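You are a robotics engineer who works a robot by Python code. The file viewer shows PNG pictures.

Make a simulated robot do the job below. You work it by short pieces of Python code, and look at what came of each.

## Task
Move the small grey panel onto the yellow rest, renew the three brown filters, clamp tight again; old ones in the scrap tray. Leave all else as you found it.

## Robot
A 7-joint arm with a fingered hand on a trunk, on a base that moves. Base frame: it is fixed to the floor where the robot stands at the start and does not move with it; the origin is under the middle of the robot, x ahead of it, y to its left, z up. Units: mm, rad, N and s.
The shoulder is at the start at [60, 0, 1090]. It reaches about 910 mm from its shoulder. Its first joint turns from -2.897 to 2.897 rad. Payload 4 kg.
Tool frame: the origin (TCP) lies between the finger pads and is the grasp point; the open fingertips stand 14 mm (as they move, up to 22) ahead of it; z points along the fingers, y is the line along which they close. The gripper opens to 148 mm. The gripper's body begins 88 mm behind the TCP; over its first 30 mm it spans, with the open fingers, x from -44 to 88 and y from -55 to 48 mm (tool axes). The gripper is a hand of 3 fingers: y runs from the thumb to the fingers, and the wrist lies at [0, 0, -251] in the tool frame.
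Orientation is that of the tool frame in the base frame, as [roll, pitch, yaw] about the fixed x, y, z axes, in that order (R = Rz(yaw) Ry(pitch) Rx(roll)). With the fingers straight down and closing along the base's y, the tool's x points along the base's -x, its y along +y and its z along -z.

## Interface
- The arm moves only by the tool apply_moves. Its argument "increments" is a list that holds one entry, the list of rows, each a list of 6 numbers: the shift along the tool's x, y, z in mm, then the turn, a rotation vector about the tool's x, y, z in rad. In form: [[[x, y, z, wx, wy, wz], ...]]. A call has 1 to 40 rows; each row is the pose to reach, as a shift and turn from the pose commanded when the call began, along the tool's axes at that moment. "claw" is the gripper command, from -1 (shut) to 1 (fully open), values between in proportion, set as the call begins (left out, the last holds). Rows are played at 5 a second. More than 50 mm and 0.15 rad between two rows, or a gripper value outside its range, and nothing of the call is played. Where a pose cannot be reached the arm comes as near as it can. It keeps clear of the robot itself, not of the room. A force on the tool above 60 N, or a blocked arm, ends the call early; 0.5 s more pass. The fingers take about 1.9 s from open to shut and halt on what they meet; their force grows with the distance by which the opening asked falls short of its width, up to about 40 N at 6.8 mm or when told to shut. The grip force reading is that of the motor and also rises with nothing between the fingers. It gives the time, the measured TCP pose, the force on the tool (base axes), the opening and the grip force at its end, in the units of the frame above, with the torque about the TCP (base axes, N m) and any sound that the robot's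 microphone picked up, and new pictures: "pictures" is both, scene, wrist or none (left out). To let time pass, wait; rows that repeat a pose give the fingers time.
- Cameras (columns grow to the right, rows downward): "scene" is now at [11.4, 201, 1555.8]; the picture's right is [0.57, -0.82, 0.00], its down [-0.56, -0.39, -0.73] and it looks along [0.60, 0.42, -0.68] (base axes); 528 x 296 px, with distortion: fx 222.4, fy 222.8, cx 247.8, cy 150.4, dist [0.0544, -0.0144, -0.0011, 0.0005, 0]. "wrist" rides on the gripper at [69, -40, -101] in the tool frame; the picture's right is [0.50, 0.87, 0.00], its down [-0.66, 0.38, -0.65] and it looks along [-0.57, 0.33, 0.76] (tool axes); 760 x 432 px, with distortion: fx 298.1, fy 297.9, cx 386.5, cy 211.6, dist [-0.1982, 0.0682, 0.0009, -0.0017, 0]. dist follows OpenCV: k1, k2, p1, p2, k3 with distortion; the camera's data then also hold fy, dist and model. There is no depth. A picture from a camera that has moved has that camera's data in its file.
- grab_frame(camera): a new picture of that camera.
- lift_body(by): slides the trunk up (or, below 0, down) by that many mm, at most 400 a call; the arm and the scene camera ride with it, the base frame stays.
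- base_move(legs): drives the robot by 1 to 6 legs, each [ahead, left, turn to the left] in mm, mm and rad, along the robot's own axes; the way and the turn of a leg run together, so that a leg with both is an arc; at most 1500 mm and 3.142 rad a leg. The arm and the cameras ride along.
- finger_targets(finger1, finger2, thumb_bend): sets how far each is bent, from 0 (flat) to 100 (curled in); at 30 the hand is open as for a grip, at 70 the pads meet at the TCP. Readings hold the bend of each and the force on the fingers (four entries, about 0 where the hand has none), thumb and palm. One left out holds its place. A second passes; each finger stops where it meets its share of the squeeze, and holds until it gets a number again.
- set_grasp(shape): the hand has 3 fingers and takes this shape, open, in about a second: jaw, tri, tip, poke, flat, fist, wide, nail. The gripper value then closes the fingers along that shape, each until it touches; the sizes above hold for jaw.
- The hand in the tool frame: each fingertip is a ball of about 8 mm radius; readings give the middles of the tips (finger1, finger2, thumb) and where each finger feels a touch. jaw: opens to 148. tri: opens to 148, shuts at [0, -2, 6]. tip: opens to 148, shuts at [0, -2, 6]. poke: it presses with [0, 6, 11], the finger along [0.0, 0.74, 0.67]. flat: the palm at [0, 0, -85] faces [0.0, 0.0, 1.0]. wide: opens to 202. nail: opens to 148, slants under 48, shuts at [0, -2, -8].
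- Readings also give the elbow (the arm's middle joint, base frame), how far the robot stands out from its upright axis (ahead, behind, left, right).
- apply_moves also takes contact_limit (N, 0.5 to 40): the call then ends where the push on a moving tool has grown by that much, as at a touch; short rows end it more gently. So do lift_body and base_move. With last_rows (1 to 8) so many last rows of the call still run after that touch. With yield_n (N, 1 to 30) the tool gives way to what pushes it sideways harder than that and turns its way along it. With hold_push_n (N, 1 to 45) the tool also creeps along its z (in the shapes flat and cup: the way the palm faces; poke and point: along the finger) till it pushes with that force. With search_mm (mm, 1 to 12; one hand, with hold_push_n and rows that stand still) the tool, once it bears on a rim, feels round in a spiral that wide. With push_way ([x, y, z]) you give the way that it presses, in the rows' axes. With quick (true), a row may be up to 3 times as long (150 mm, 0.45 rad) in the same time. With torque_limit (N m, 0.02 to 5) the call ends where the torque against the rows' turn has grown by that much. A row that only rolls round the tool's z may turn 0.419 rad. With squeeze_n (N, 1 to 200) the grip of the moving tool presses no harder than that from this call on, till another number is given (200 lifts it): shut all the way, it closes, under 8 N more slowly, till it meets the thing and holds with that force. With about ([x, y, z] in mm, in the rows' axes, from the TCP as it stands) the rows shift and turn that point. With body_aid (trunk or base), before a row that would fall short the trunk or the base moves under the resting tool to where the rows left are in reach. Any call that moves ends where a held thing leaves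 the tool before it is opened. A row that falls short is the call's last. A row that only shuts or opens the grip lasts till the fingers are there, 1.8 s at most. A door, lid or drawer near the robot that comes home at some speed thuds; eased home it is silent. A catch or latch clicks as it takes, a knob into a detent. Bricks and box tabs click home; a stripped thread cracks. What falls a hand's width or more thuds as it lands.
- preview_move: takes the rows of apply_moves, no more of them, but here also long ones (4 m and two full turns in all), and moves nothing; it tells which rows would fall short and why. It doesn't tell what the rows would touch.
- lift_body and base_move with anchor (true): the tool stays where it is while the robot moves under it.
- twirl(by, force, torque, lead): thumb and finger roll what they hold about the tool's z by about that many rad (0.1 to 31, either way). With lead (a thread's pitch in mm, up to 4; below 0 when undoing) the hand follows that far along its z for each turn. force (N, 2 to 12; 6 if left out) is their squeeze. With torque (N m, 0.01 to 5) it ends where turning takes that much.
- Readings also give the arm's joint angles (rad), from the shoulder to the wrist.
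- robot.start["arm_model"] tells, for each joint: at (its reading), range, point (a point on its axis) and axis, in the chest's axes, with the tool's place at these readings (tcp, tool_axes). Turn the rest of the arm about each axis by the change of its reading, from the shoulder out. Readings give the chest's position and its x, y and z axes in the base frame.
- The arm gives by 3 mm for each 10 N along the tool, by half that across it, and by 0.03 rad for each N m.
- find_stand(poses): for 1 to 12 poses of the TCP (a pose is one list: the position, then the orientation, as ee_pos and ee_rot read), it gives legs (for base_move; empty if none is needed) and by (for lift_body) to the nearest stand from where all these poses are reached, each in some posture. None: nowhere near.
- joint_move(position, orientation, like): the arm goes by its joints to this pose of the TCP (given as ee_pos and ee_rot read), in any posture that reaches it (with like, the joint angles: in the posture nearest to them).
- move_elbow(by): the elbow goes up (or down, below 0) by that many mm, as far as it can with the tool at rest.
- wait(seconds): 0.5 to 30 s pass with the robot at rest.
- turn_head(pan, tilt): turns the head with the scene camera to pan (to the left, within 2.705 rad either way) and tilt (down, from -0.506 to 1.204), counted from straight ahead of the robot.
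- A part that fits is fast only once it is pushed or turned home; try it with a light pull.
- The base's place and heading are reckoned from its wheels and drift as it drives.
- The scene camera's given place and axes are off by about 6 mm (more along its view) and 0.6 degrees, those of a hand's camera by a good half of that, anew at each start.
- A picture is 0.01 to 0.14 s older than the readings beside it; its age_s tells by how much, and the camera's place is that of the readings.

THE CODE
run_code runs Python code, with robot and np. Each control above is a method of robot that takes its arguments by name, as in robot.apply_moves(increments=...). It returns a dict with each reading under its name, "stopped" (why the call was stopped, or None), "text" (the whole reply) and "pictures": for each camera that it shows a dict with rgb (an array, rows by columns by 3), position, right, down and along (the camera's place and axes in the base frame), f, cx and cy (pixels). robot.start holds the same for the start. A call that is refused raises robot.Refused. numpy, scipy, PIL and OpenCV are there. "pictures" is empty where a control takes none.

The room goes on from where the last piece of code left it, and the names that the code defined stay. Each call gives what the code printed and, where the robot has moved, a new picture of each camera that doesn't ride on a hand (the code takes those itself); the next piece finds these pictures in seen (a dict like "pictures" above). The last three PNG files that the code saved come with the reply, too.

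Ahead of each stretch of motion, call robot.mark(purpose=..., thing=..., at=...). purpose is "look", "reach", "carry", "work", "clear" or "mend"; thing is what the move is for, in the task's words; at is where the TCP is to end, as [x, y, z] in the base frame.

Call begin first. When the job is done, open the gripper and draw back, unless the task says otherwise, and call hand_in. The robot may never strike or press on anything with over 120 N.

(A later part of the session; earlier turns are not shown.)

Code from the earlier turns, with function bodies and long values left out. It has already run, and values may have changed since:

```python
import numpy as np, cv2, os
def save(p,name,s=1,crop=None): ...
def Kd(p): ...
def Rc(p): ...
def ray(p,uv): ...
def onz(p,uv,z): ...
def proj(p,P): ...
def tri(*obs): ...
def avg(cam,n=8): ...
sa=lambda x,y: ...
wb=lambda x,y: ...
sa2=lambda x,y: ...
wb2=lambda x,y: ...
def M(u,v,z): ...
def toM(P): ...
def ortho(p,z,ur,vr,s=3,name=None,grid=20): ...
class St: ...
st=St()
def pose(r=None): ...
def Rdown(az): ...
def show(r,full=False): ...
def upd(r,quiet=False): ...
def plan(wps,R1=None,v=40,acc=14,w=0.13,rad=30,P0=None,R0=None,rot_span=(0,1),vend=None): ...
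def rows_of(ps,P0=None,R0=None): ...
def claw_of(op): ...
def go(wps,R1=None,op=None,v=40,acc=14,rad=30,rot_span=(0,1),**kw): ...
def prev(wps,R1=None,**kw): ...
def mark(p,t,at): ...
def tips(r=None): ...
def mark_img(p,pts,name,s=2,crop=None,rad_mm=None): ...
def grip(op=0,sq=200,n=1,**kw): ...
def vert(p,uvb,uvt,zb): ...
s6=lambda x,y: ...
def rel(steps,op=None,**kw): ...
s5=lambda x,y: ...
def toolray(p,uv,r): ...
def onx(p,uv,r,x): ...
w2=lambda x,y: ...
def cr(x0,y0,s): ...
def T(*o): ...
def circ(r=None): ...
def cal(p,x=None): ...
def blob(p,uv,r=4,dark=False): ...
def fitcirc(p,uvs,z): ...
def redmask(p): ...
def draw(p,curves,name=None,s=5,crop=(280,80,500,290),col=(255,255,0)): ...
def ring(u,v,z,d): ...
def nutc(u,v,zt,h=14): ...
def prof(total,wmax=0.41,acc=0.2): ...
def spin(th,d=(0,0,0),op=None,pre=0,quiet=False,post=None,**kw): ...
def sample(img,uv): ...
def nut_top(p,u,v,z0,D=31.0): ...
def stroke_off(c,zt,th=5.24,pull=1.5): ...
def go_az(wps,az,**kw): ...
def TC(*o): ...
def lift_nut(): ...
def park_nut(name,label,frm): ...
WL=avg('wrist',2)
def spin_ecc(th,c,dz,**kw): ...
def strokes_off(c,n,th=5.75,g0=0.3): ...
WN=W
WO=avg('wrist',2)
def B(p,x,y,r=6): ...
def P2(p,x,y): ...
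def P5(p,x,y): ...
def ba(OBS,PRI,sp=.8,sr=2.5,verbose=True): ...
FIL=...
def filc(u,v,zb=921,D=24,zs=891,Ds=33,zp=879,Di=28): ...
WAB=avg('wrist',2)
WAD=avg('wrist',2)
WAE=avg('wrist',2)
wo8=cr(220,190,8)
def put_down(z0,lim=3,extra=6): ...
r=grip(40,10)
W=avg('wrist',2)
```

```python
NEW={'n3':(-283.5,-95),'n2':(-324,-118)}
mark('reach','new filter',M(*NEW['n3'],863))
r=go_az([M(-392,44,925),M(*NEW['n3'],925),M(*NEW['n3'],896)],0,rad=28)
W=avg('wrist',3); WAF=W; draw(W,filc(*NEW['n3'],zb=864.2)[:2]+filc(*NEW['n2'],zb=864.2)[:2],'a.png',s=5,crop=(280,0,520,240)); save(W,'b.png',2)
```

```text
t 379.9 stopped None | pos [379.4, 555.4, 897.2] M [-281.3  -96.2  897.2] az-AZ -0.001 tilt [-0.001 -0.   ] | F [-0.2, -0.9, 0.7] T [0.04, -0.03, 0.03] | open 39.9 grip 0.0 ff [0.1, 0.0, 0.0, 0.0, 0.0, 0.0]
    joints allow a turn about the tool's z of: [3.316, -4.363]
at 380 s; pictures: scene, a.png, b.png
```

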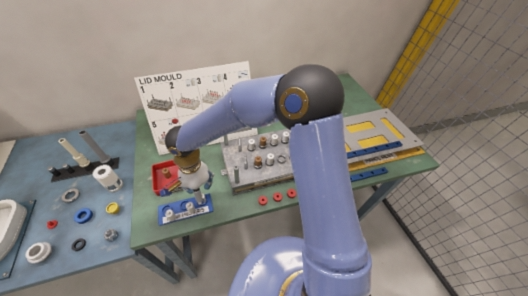

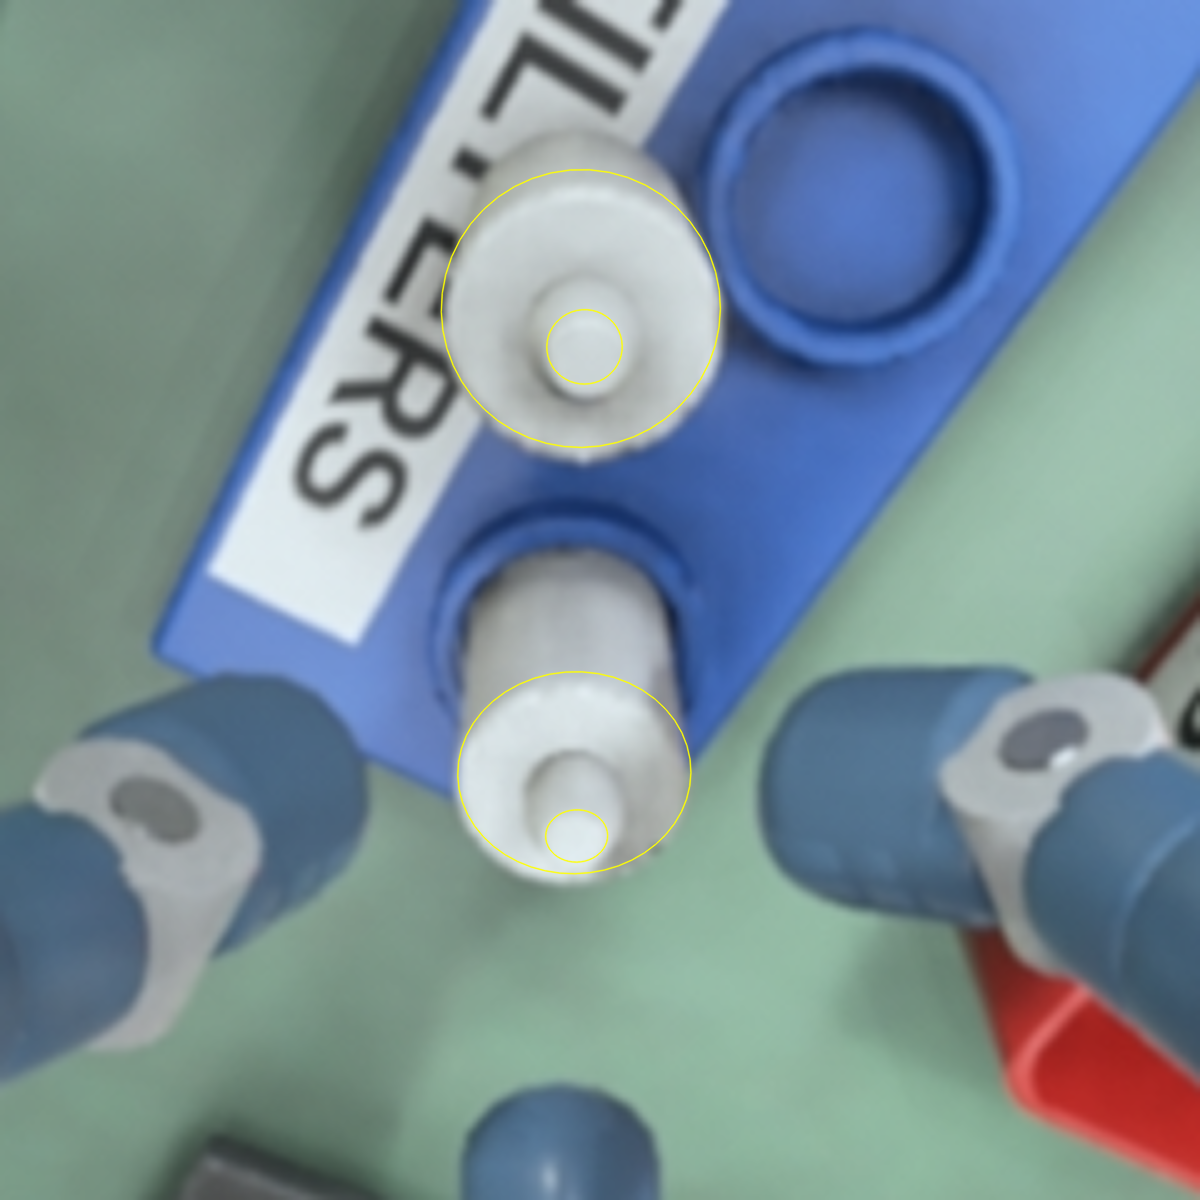

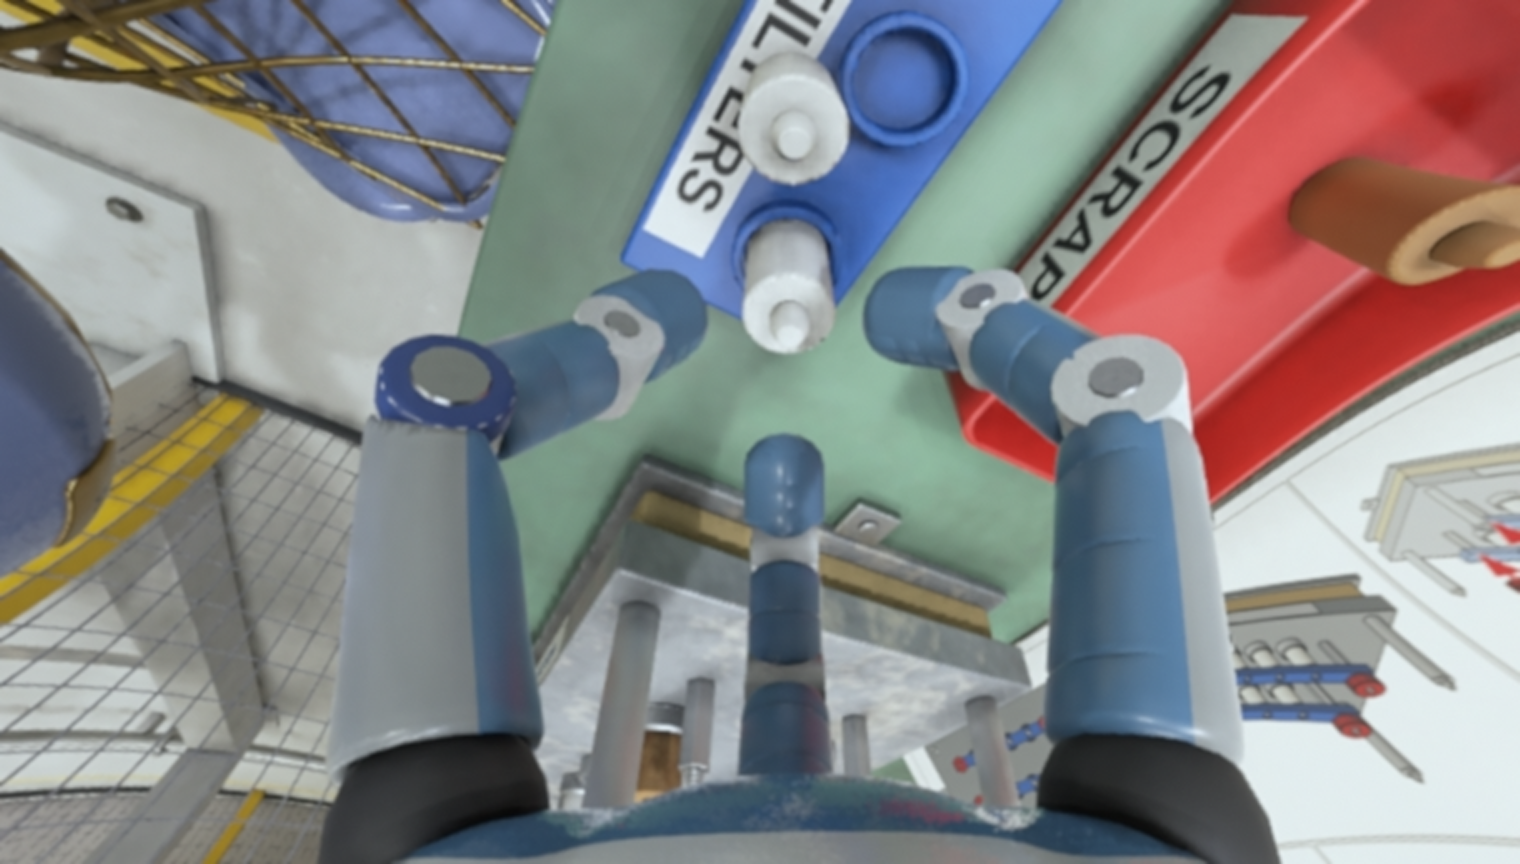

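```python
NEW={'n3':(-282.5,-94.6),'n2':(-323,-117.4)}
r=go_az([M(*NEW['n3'],863.5)],0,contact_limit=5)
assert not r['stopped']
r=grip(0,10); c=circ()
WAG=avg('wrist',2); draw(WAG,filc(*NEW['n3'],zb=864.2)[:2],'a.png',s=5,crop=(280,60,520,280))
```

```text
t 381.8 stopped None | pos [381.5, 557.4, 861.4] M [-282.6  -93.6  861.4] az-AZ -0.001 tilt [-0.001 -0.   ] | F [-0.1, 0.5, -0.3] T [-0.02, -0.02, 0.0] | open 39.9 grip 0.2 ff [0.0, 0.0, 0.0, 0.1, 0.0, 0.0]
    joints allow a turn about the tool's z of: [3.316, -4.363]
t 383.1 stopped None | pos [381.6, 557.1, 861.8] M [-282.3  -93.6  861.8] az-AZ -0.001 tilt [0.001 0.   ] | F [1.0, 0.5, -0.2] T [0.01, 0.01, -0.01] | open 19.8 grip 6.7 ff [1.9, 2.4, 0.0, 0.1, 2.8, 0.1]
    mean force: [0.11, 0.02, 0.23]
    touch: [[10.1, 6.2, 5.7], [-10.8, 7.1, 5.7], [-1.2, -10.6, 6.0]]
    joints allow a turn about the tool's z of: [3.316, -4.363]
centre of tips: tool [-1.2  1.3  6.3] radius 18.4 M [-281.1  -92.3  855.5]
at 383 s; pictures: scene, a.png
```

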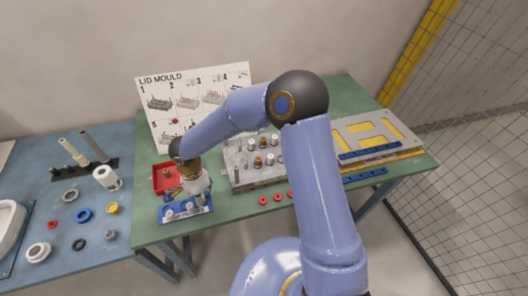

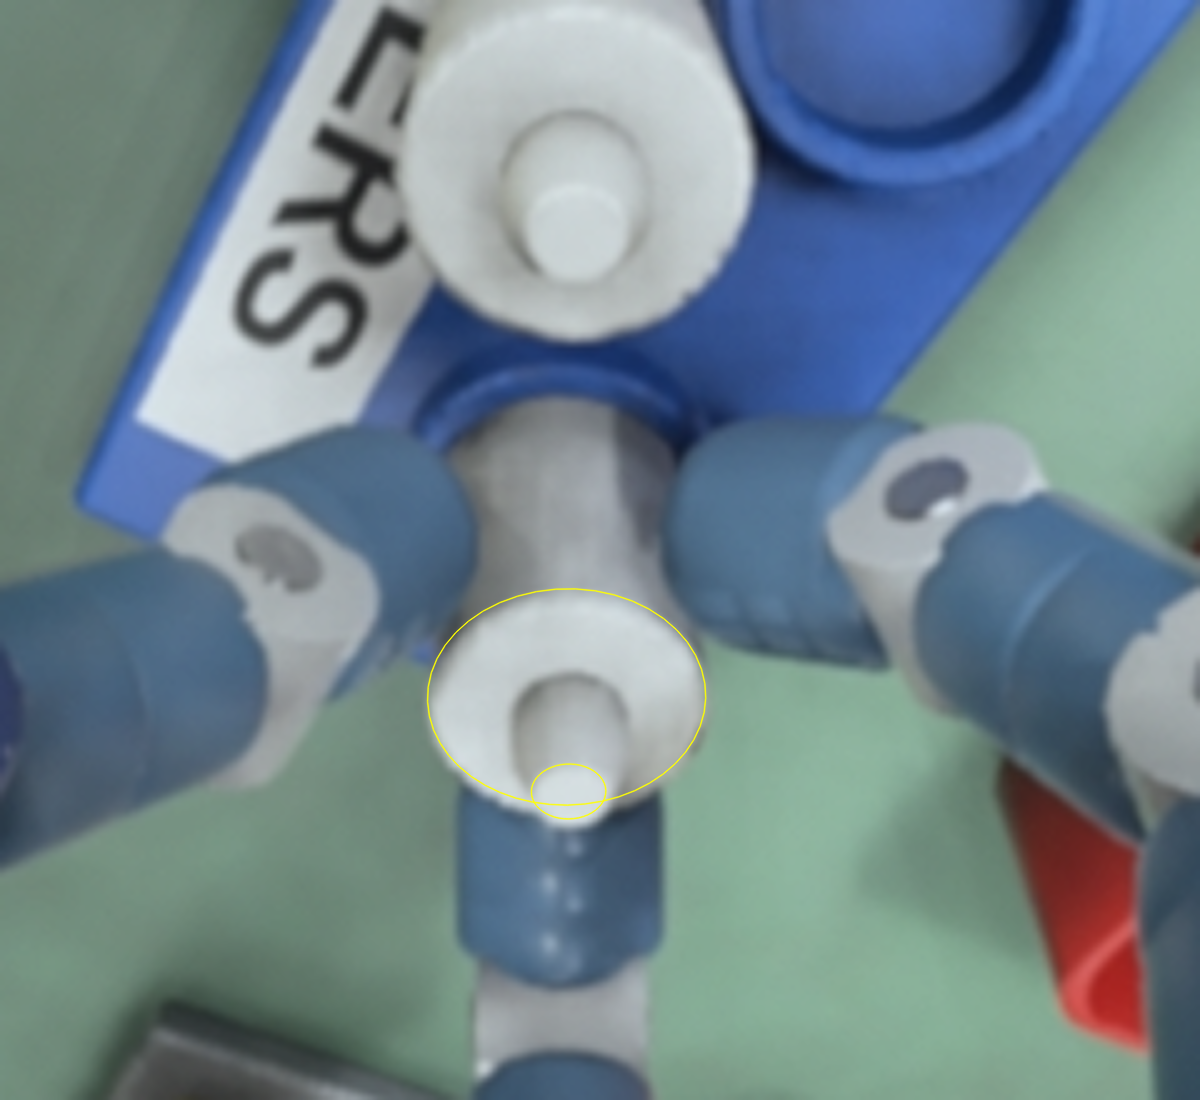

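```python
mark('carry','new filter',M(*FIL['f3'],918.5))
r=go_az([M(-282.3,-93.6,1014),M(-150,-35,1014),M(27.6,-39.6,1012),M(27.6,-39.6,938)],-0.003,rad=42); c=circ()
W=avg('wrist',3); WAH=W
P,R=pose(); m=toM(P+R@c)
draw(W,filc(*FIL['f3'])[2:]+filc(*FIL['f2'])+filc(*FIL['f4'])+[ring(m[0],m[1],P[2]+2.5,24),ring(m[0],m[1],P[2]-37,24)],'a.png',s=6,crop=(300,40,500,260));
```

```text
t 386.7 stopped None | pos [517.6, 275.9, 937.1] M [ 25.3 -39.1 937.1] az-AZ -0.001 tilt [-0.001 -0.   ] | F [0.3, -1.0, 0.5] T [0.02, -0.01, 0.02] | open 19.6 grip 10.0 ff [7.4, 9.8, 0.1, 0.0, 9.7, 0.0]
    touch: [[10.8, 6.0, 4.9], [-10.6, 6.1, 6.1], [0.7, -10.8, 5.8]]
    joints allow a turn about the tool's z of: [4.014, -3.665]
centre of tips: tool [-0.7  1.2  5.9] radius 17.1 M [ 26.  -37.9 931.2]
at 387 s; pictures: scene, a.png
```

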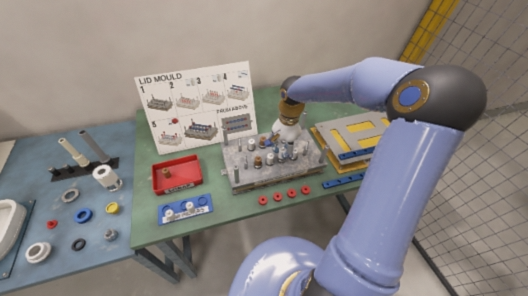

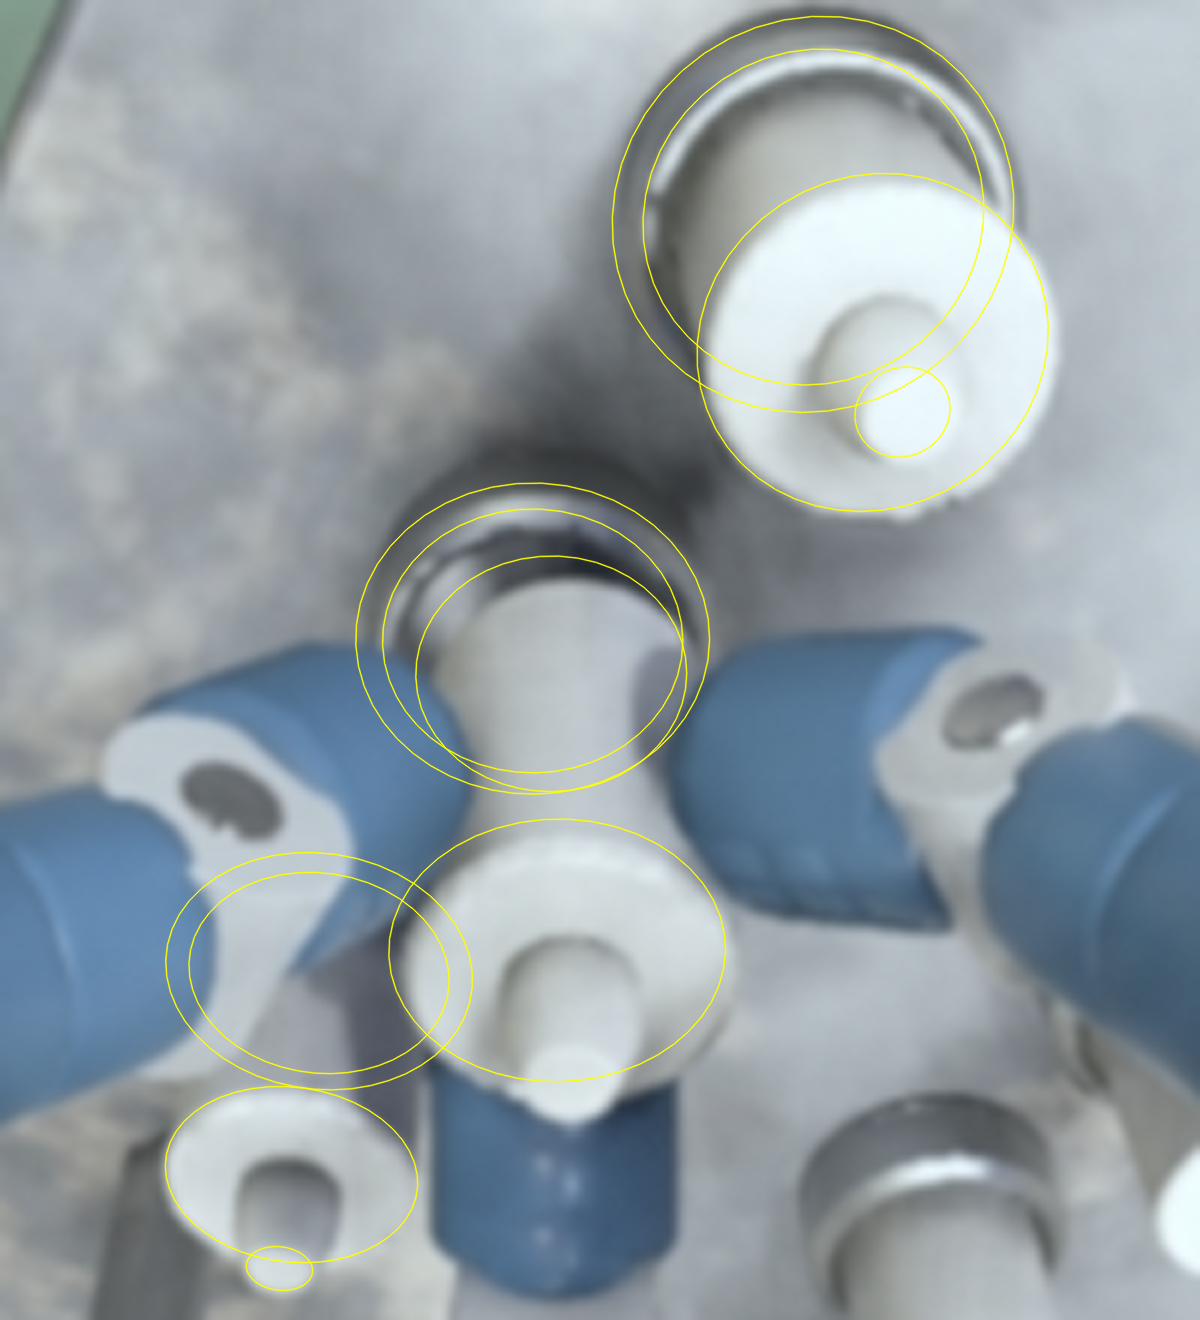

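```python
r=rel([(1.5,-1.2,-2),(1.5,-1.2,-6),(1.5,-1.2,-10),(1.5,-1.2,-14),(1.5,-1.2,-17),(1.5,-1.2,-20),(1.5,-1.2,-22),(1.5,-1.2,-24)],contact_limit=5); c=circ()
W=avg('wrist',2); WAI=W
draw(W,filc(*FIL['f3'])+filc(*FIL['f2'])+filc(*FIL['f4']),'a.png',s=6,crop=(300,40,500,260));
```

```text
t 389.0 stopped stopped in row 8: the force on the tool changed by as much as was asked; the commanded pose now lies on the row's line, as far along as the tool got | pos [517.5, 273.4, 917.7] M [ 27.6 -39.9 917.7] az-AZ -0.001 tilt [0.001 0.   ] | F [0.3, -0.1, 1.6] T [-0.05, 0.01, 0.0] | open 19.5 grip 9.4 ff [8.5, 9.8, 0.0, 0.1, 9.9, 0.0]
    touch: [[10.9, 6.9, 5.4], [-11.1, 6.3, 6.1], [0.5, -10.3, 5.9]]
    joints allow a turn about the tool's z of: [4.014, -3.665]
    stopped in row 8: the force on the tool changed by as much as was asked; the commanded pose now lies on the row's line, as far along as the tool got
centre of tips: tool [-0.3  1.   6. ] radius 16.9 M [ 27.9 -38.9 911.7]
at 389 s; pictures: scene, a.png
```

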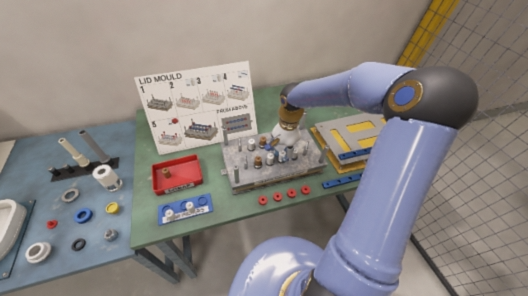

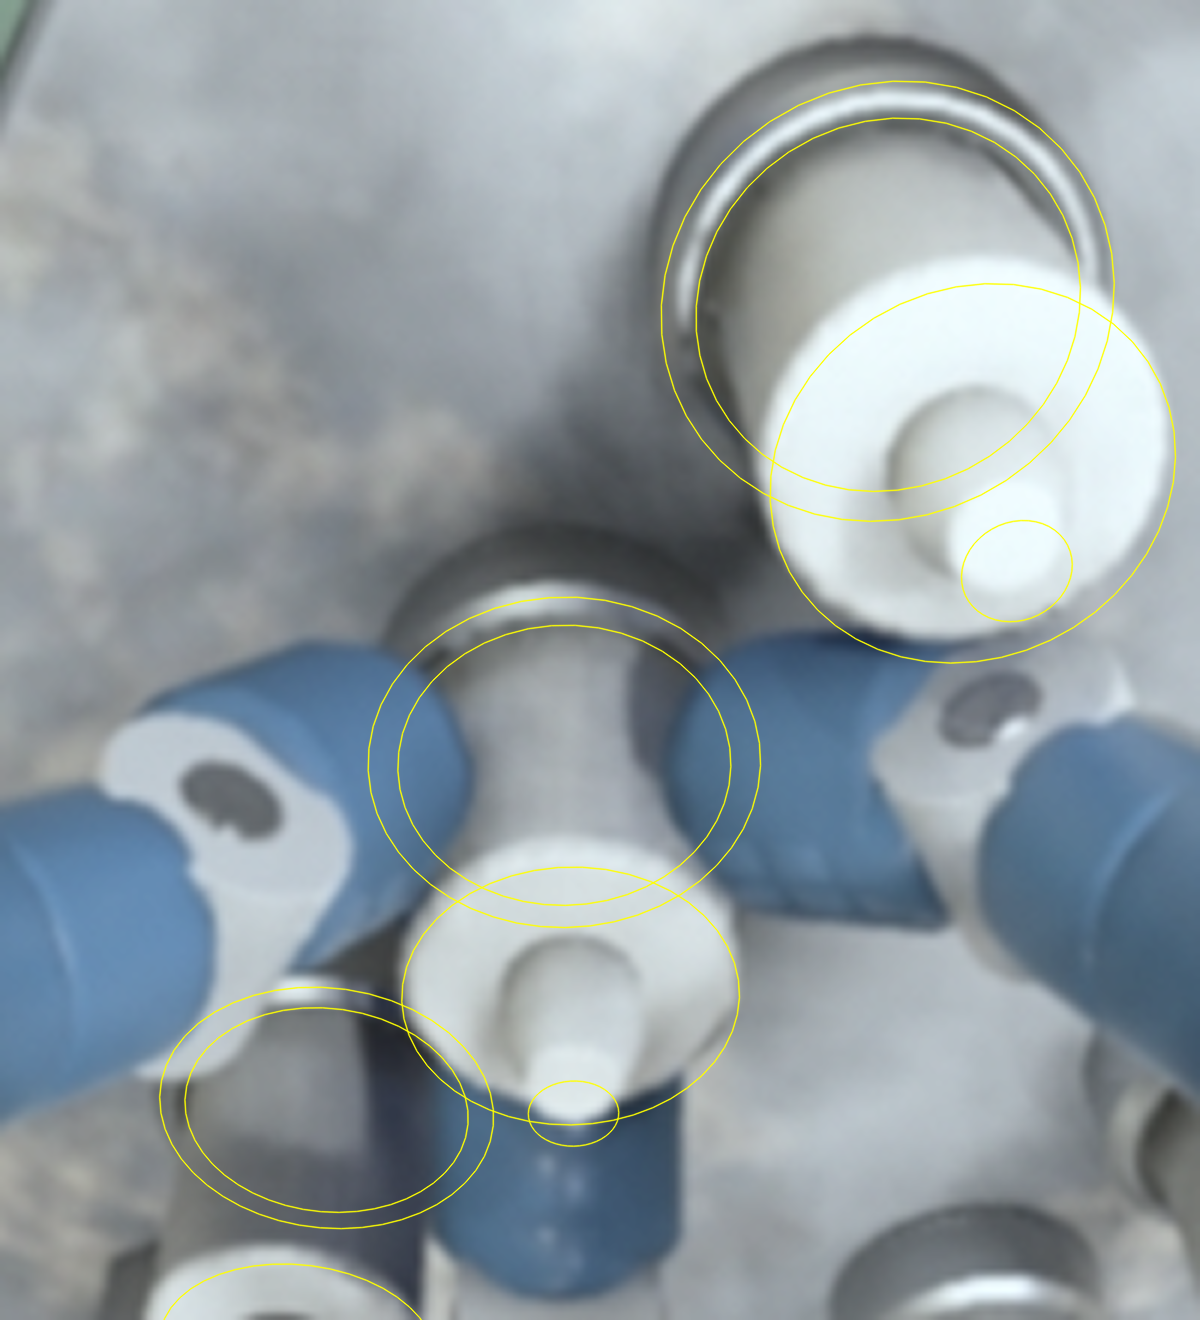

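```python
mark('clear','new filter',pose()[0])
r=grip(36,10)
mark('reach','brown filter, front first',M(*FIL['f1'],920.5))
r=go_az([M(27.8,-39.6,968),M(*FIL['f1'],968),M(*FIL['f1'],951)],-0.003,rad=22)
W=avg('wrist',3); WAJ=W; draw(W,sum([filc(*FIL[k]) for k in ('f1','f2','f3')],[]),'a.png',s=5,crop=(280,60,520,300));
```

```text
t 390.4 stopped None | pos [516.8, 273.6, 917.5] M [ 27.3 -40.5 917.5] az-AZ -0.001 tilt [0.001 0.   ] | F [-0.5, 0.1, -0.8] T [-0.03, -0.02, -0.02] | open 36.6 grip 0.0 ff [0.0, 0.1, 0.0, 0.0, 0.0, 0.1]
    mean force: [-0.01, -0.31, 0.83]
    joints allow a turn about the tool's z of: [4.014, -3.665]
t 392.3 stopped None | pos [495.6, 364.2, 950.6] M [-65.7 -36.3 950.6] az-AZ -0.001 tilt [-0.001 -0.   ] | F [-0.3, -0.5, 0.4] T [0.02, 0.02, 0.0] | open 35.8 grip 0.2 ff [0.0, 0.0, 0.0, 0.0, 0.0, 0.0]
    joints allow a turn about the tool's z of: [3.84, -3.84]
at 392 s; pictures: scene, a.png
```

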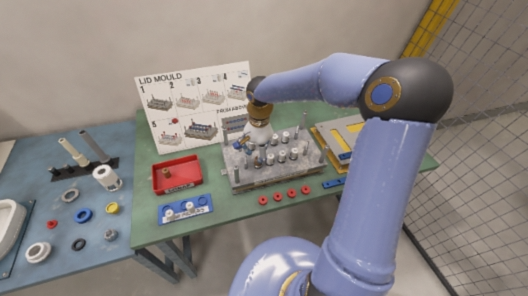

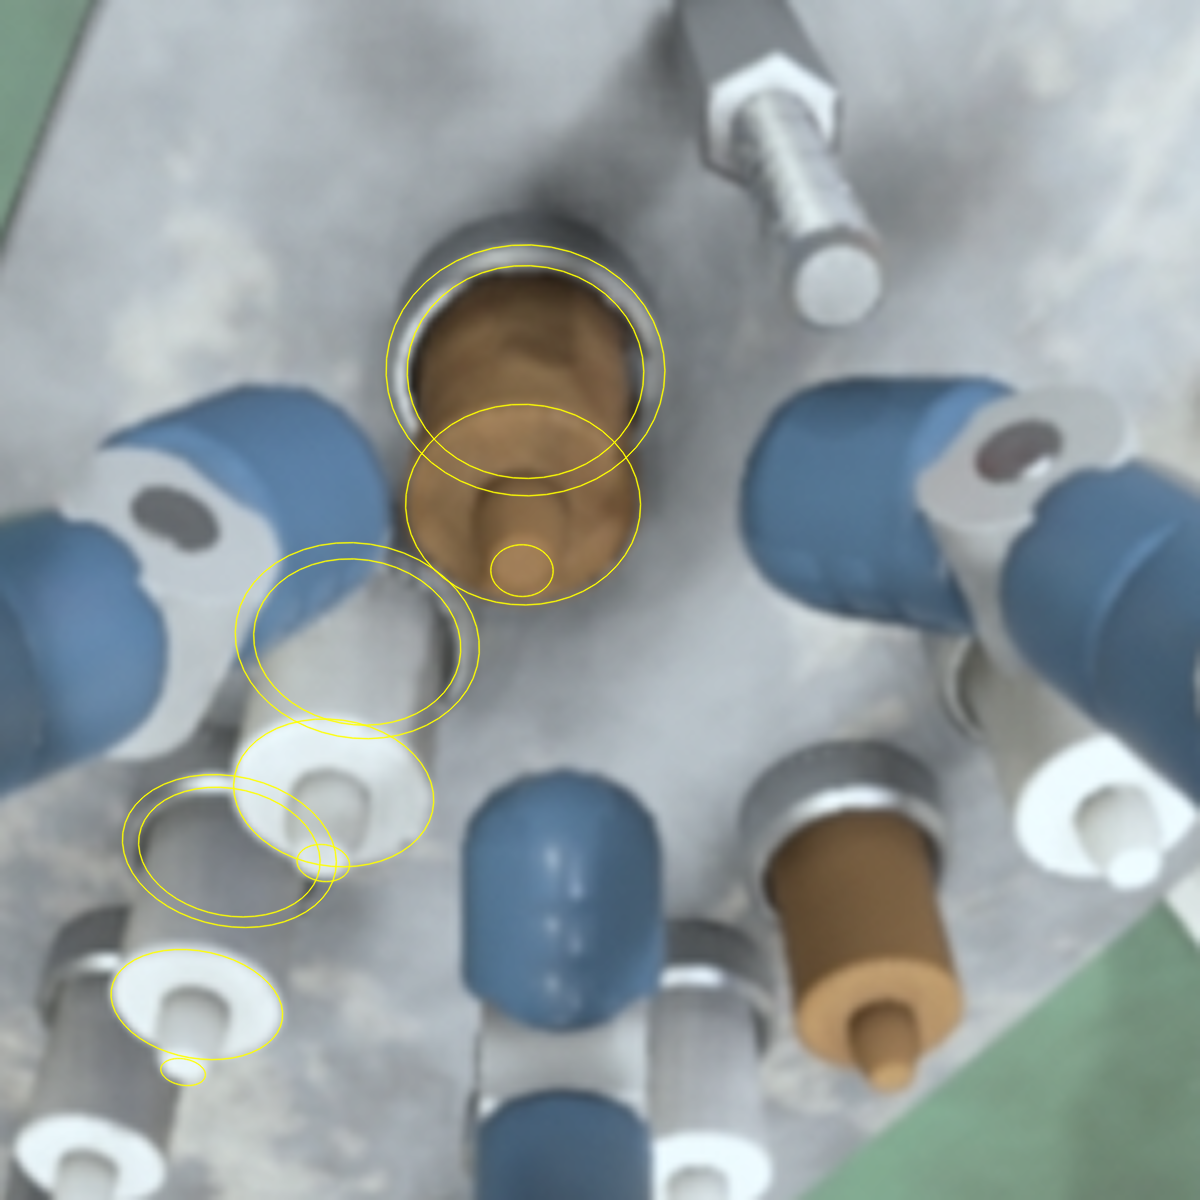

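```python
def take_old(k,label,spot):
    r=go_az([M(*FIL[k],920.5)],-0.003,contact_limit=5)
    assert not r['stopped']
    r=grip(0,10); circ()
    assert 17<r['opening']<24
    mark('carry',label,M(*spot,863))
    r=rel([(0,0,2),(0,0,6),(0,0,11),(0,0,16)],contact_limit=10)
    assert not r['stopped']
    P=toM(pose()[0])
    r=go_az([M(P[0],P[1],1012),M(-150,5,1012),M(*spot,1000),M(*spot,880)],0,rad=45)
    assert not r['stopped'] and r['opening']>17
    r=put_down(862.5); circ()
    assert r['stopped']
    mark('clear',label,pose()[0])
    r=grip(40,10)
    return avg('wrist',2)
W=take_old('f1','brown filter, front first',(-335,15)); save(W,'a.png',2)
mark('reach','new filter',M(*NEW['n2'],863))
r=go_az([M(-335,15,925),M(*NEW['n2'],925),M(*NEW['n2'],896)],0,rad=28)
W=avg('wrist',3); WAK=W; draw(W,filc(*NEW['n2'],zb=864.2)[:2],'b.png',s=5,crop=(280,0,520,240));
```

```text
t 393.9 stopped None | pos [495.3, 359.8, 923.2] M [-61.5 -37.8 923.2] az-AZ -0.001 tilt [-0.001 -0.   ] | F [0.8, 0.4, 0.0] T [-0.01, 0.0, 0.03] | open 35.8 grip 0.2 ff [0.1, 0.0, 0.0, 0.1, 0.1, 0.0]
    joints allow a turn about the tool's z of: [3.84, -3.84]
t 395.4 stopped None | pos [495.3, 360.2, 923.2] M [-61.9 -37.6 923.2] az-AZ -0.001 tilt [0.001 0.   ] | F [-0.6, 0.1, -1.0] T [0.02, -0.04, 0.02] | open 19.9 grip 7.0 ff [7.5, 5.8, 0.0, 0.1, 6.7, 0.0]
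    mean force: [-0.04, 0.09, -0.04]
    touch: [[10.0, 6.2, 5.5], [-10.2, 5.0, 5.5], [0.7, -12.2, 6.0]]
    joints allow a turn about the tool's z of: [3.84, -3.84]
centre of tips: tool [ 1.1 -0.4  5.8] radius 17.5 M [-63.  -38.1 917.4]
t 396.5 stopped None | pos [494.9, 360.3, 938.1] M [-62.1 -38.  938.1] az-AZ -0.001 tilt [0.001 0.   ] | F [-0.3, 0.5, 0.5] T [-0.01, 0.0, 0.02] | open 19.6 grip 7.5 ff [7.2, 6.0, 0.0, 0.0, 6.8, 0.0]
    touch: [[9.7, 6.5, 6.6], [-10.3, 5.1, 5.5], [1.5, -12.3, 5.7]]
    joints allow a turn about the tool's z of: [3.84, -3.84]
t 399.8 stopped None | pos [472.0, 636.5, 878.2] M [-334.2   15.   878.2] az-AZ -0.001 tilt [-0.001 -0.   ] | F [0.0, -0.2, -0.4] T [0.02, 0.02, 0.03] | open 18.7 grip 7.0 ff [6.7, 5.1, 0.0, 0.0, 7.0, 0.0]
    touch: [[10.4, 5.8, 5.8], [-9.8, 5.2, 6.6], [0.7, -12.6, 6.0]]
    joints allow a turn about the tool's z of: [2.967, -4.189]
t 401.5 stopped stopped in row 5: the force on the tool changed by as much as was asked; the commanded pose now lies on the row's line, as far along as the tool got | pos [472.1, 636.0, 863.9] M [-333.7   14.9  863.9] az-AZ -0.001 tilt [0.001 0.   ] | F [0.6, 0.1, 0.5] T [-0.02, 0.02, -0.01] | open 19.6 grip 8.1 ff [8.0, 6.9, 0.0, 0.0, 9.0, 0.0]
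    touch: [[10.4, 4.8, 6.0], [-9.9, 4.7, 4.8], [1.2, -12.3, 6.0]]
    joints allow a turn about the tool's z of: [2.967, -4.189]
    stopped in row 5: the force on the tool changed by as much as was asked; the commanded pose now lies on the row's line, as far along as the tool got
centre of tips: tool [-0.  -0.8  5.4] radius 17.1 M [-333.6   14.2  858.5]
t 402.8 stopped None | pos [472.0, 636.0, 863.7] M [-333.7   14.8  863.7] az-AZ -0.001 tilt [0.001 0.   ] | F [0.3, 0.7, -0.3] T [-0.03, 0.0, 0.01] | open 39.2 grip 0.1 ff [0.0, 0.1, 0.1, 0.0, 0.0, 0.0]
    mean force: [0.14, -0.06, 0.92]
    joints allow a turn about the tool's z of: [2.967, -4.189]
t 404.9 stopped None | pos [349.1, 591.4, 897.9] M [-324.1 -115.5  897.9] az-AZ -0.001 tilt [-0.001 -0.   ] | F [0.3, -0.8, 0.0] T [-0.02, 0.0, 0.01] | open 39.5 grip 0.1 ff [0.1, 0.0, 0.0, 0.0, 0.0, 0.0]
    joints allow a turn about the tool's z of: [3.316, -4.538]
at 405 s; pictures: scene, a.png, b.png
```

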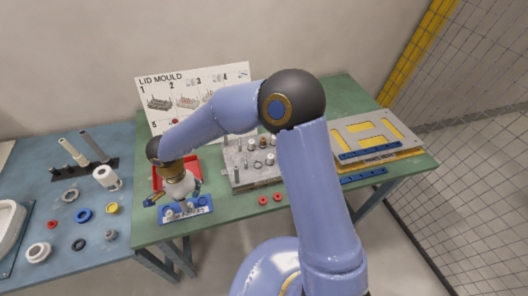

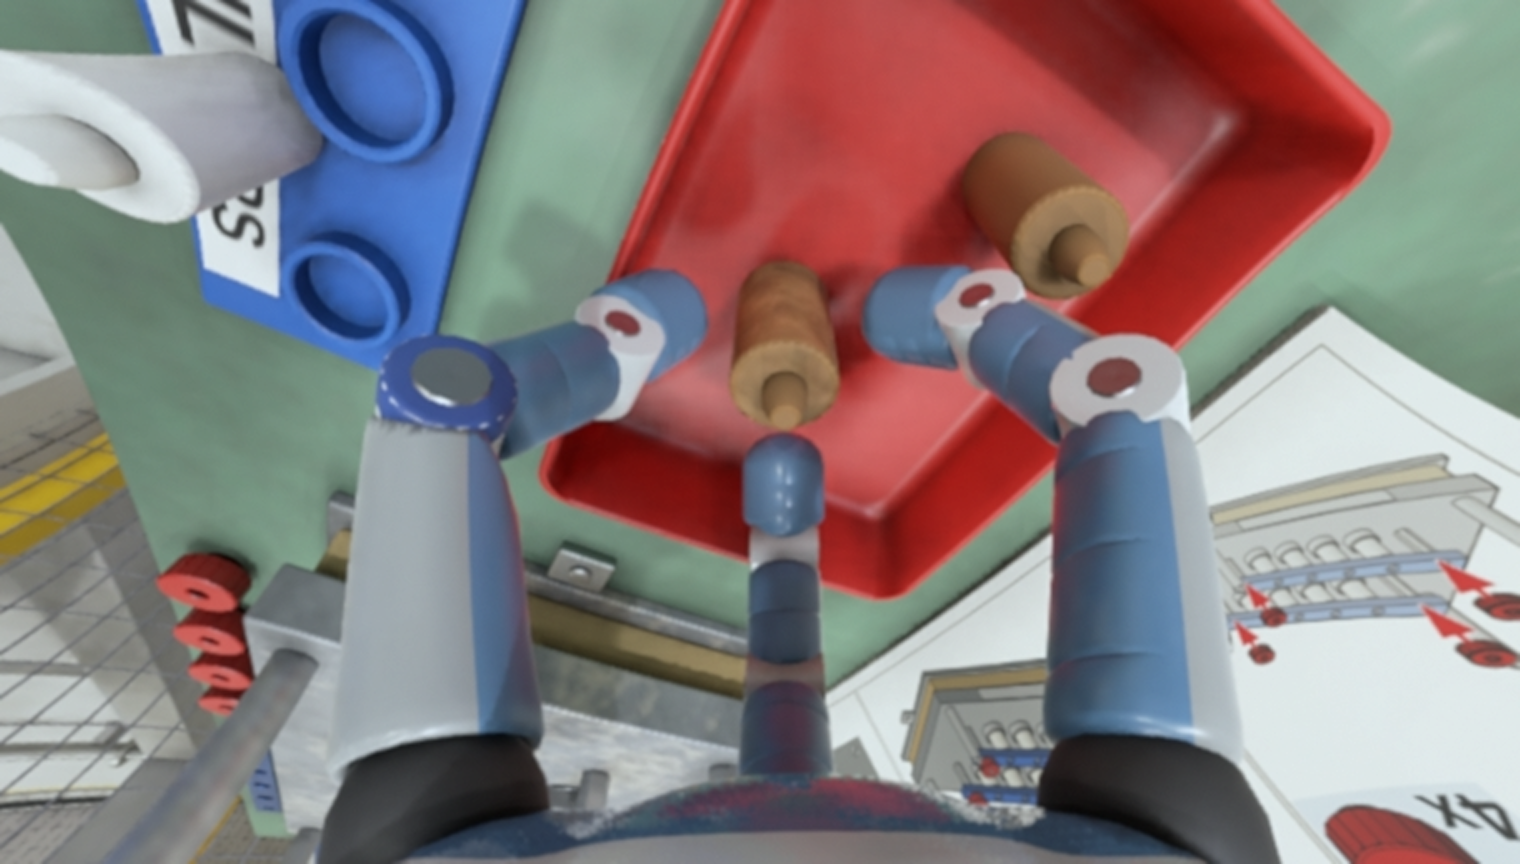

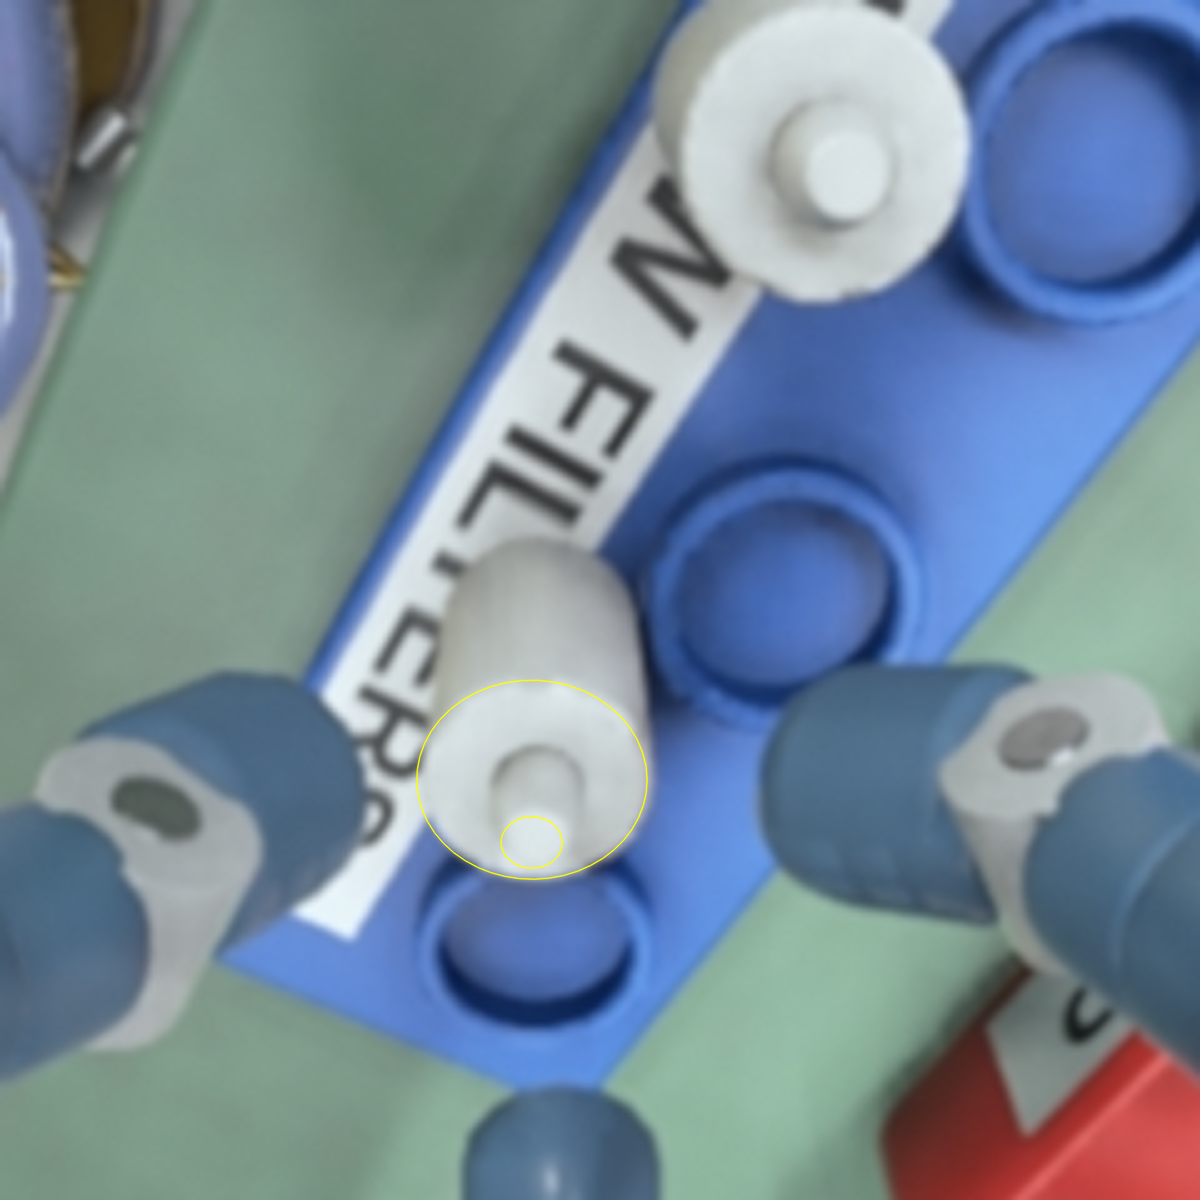

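```python
k5=cr(280,0,5)
NEW['n1']=tuple(toM(onz(cal(WAK),k5(845,175),875.5))[:2]); print(NEW)
def take_new(nk,k):
    r=go_az([M(*NEW[nk],863.5)],0,contact_limit=5)
    assert not r['stopped']
    r=grip(0,10); c=circ()
    assert 17<r['opening']<24
    P=toM(pose()[0]); st.ftop=864.8-P[2]
    mark('carry','new filter',M(*FIL[k],919))
    tu,tv=FIL[k][0]+c[0]+.8,FIL[k][1]-c[1]
    r=go_az([M(P[0],P[1],1014),M(-150,-35 if k[0]=='f' else 0,1014),M(tu,tv,1012),M(tu,tv,938)],-0.003,rad=42); c=circ()
    W=avg('wrist',3); P,R=pose(); m=toM(P+R@c)
    nb=[q for q in FIL if q[0]==k[0] and abs(int(q[1])-int(k[1]))==1]
    draw(W,filc(*FIL[k])[2:]+sum([filc(*FIL[q]) for q in nb],[])+[ring(m[0],m[1],P[2]+st.ftop,24),ring(m[0],m[1],P[2]+st.ftop-38,24)],'a.png',s=6,crop=(300,40,500,260))
    return W
NEW['n2']=(-323.3,-117.2)
WAL=take_new('n2','f1')
```

```text
{'n3': (-282.5, -94.6), 'n2': (-323, -117.4), 'n1': (np.float64(-388.6), np.float64(-126.7))}
t 406.7 stopped None | pos [347.3, 590.0, 865.1] M [-323.3 -117.7  865.1] az-AZ 0.001 tilt [-0.001 -0.   ] | F [-0.3, -0.5, 0.0] T [0.01, 0.0, 0.02] | open 39.5 grip 0.1 ff [0.0, 0.1, 0.1, 0.0, 0.1, 0.0]
    joints allow a turn about the tool's z of: [3.316, -4.538]
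t 408.0 stopped None | pos [347.4, 589.8, 865.1] M [-323.1 -117.6  865.1] az-AZ -0.001 tilt [0.001 0.   ] | F [0.7, -0.9, -0.5] T [0.03, 0.02, -0.01] | open 19.0 grip 9.7 ff [6.2, 6.7, 0.0, 0.1, 6.2, 0.0]
    mean force: [-0.14, -0.16, 0.21]
    touch: [[11.2, 7.9, 5.1], [-11.2, 6.7, 6.0], [-0.2, -8.3, 6.1]]
    joints allow a turn about the tool's z of: [3.316, -4.538]
centre of tips: tool [0.1 2.2 5.7] radius 17.1 M [-323.2 -115.4  859.4]
t 411.4 stopped None | pos [490.8, 360.7, 935.3] M [-63.6 -41.8 935.3] az-AZ -0.001 tilt [-0.001 -0.   ] | F [1.0, 0.5, -0.3] T [-0.01, -0.03, -0.02] | open 19.1 grip 10.2 ff [8.5, 9.0, 0.1, 0.1, 8.1, 0.0]
    touch: [[10.3, 7.9, 5.7], [-10.3, 7.1, 5.1], [0.2, -9.6, 4.6]]
    joints allow a turn about the tool's z of: [3.84, -3.84]
centre of tips: tool [-0.4  3.1  5. ] radius 17.2 M [-63.2 -38.7 930.3]
at 411 s; pictures: scene, a.png
```

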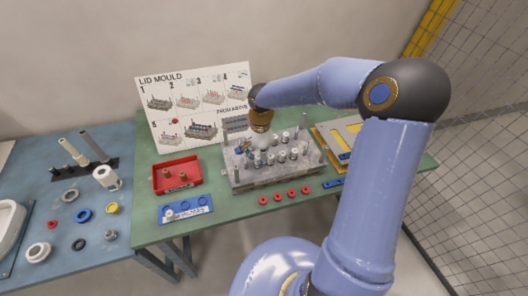

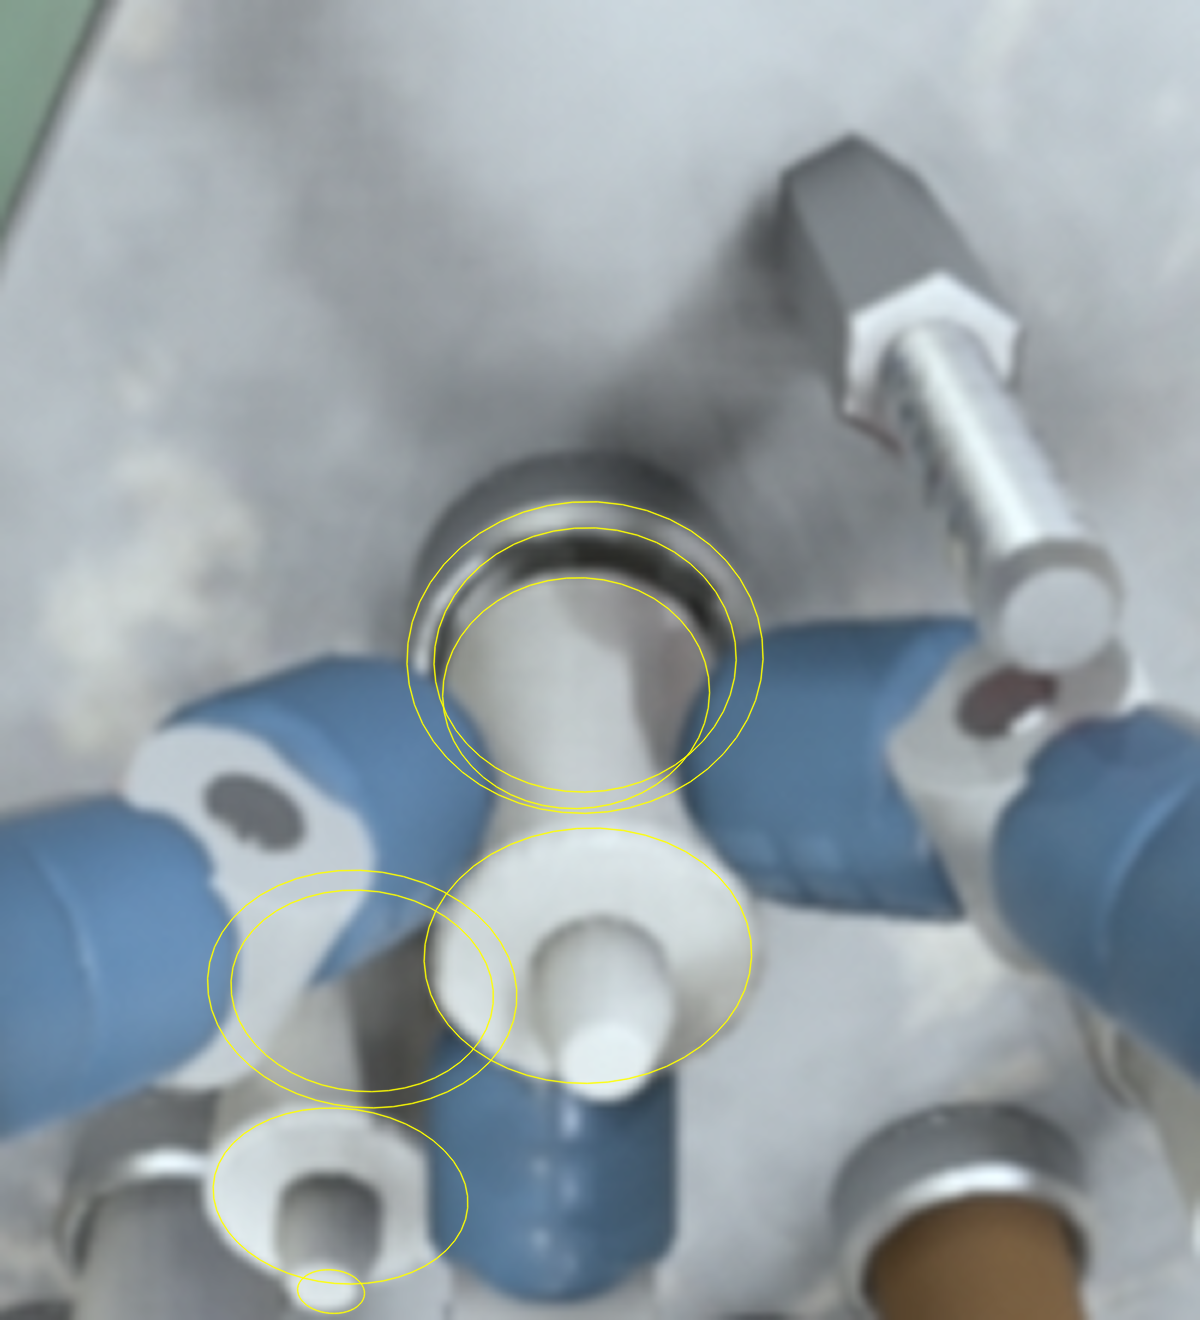

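```python
def seat(du,dv):
    zt=921-st.ftop; dz=toM(pose()[0])[2]-zt
    xs=[2]+list(np.arange(6,dz-2,4))+list(np.arange(dz-1.5,dz+7,2))
    r=rel([(du,dv,-x) for x in xs],contact_limit=5); circ()
    print('filter top now',round(toM(pose()[0])[2]+st.ftop,1)); return r
r=seat(0,0.3)
assert r['stopped'] and toM(pose()[0])[2]+st.ftop<923.5
mark('clear','new filter',pose()[0])
r=grip(36,10)
mark('reach','brown filter, back second',M(*FIL['b2'],920.5))
P=toM(pose()[0])
r=go_az([M(P[0],P[1]+1.5,968),M(*FIL['b2'],968),M(*FIL['b2'],951)],-0.003,rad=22)
W=avg('wrist',3); WAM=W; draw(W,sum([filc(*FIL[k]) for k in FIL],[]),'a.png',s=3,crop=(150,0,600,320));
```

```text
t 413.7 stopped stopped in row 8: the force on the tool changed by as much as was asked; the commanded pose now lies on the row's line, as far along as the tool got | pos [492.3, 360.4, 919.3] M [-62.9 -40.5 919.3] az-AZ -0.001 tilt [0.001 0.   ] | F [-1.0, -0.3, 2.7] T [0.01, 0.0, -0.02] | open 19.1 grip 10.1 ff [9.3, 9.8, 0.1, 0.0, 8.1, 0.1]
    touch: [[10.8, 7.6, 4.9], [-10.6, 7.3, 5.6], [-0.3, -9.5, 4.7]]
    joints allow a turn about the tool's z of: [3.84, -3.84]
    stopped in row 8: the force on the tool changed by as much as was asked; the commanded pose now lies on the row's line, as far along as the tool got
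centre of tips: tool [0.6 2.5 5.1] radius 16.6 M [-63.5 -38.  914.2]
filter top now 919.0
t 414.8 stopped None | pos [490.1, 360.6, 919.4] M [-63.7 -42.5 919.4] az-AZ -0.001 tilt [0.001 0.   ] | F [-0.1, -0.4, 0.5] T [-0.04, -0.01, 0.01] | open 36.7 grip 0.1 ff [0.1, 0.0, 0.0, 0.0, 0.1, 0.0]
    mean force: [0.13, -0.4, 1.18]
    joints allow a turn about the tool's z of: [3.84, -3.84]
t 416.7 stopped None | pos [588.0, 338.5, 950.7] M [-15.9  45.7 950.7] az-AZ -0.008 tilt [-0.002  0.001] | F [0.1, -0.2, 0.2] T [0.03, -0.02, 0.01] | open 36.8 grip 0.1 ff [0.0, 0.1, 0.1, 0.1, 0.1, 0.0]
    joints allow a turn about the tool's z of: [3.665, -3.665]
at 417 s; pictures: scene, a.png
```

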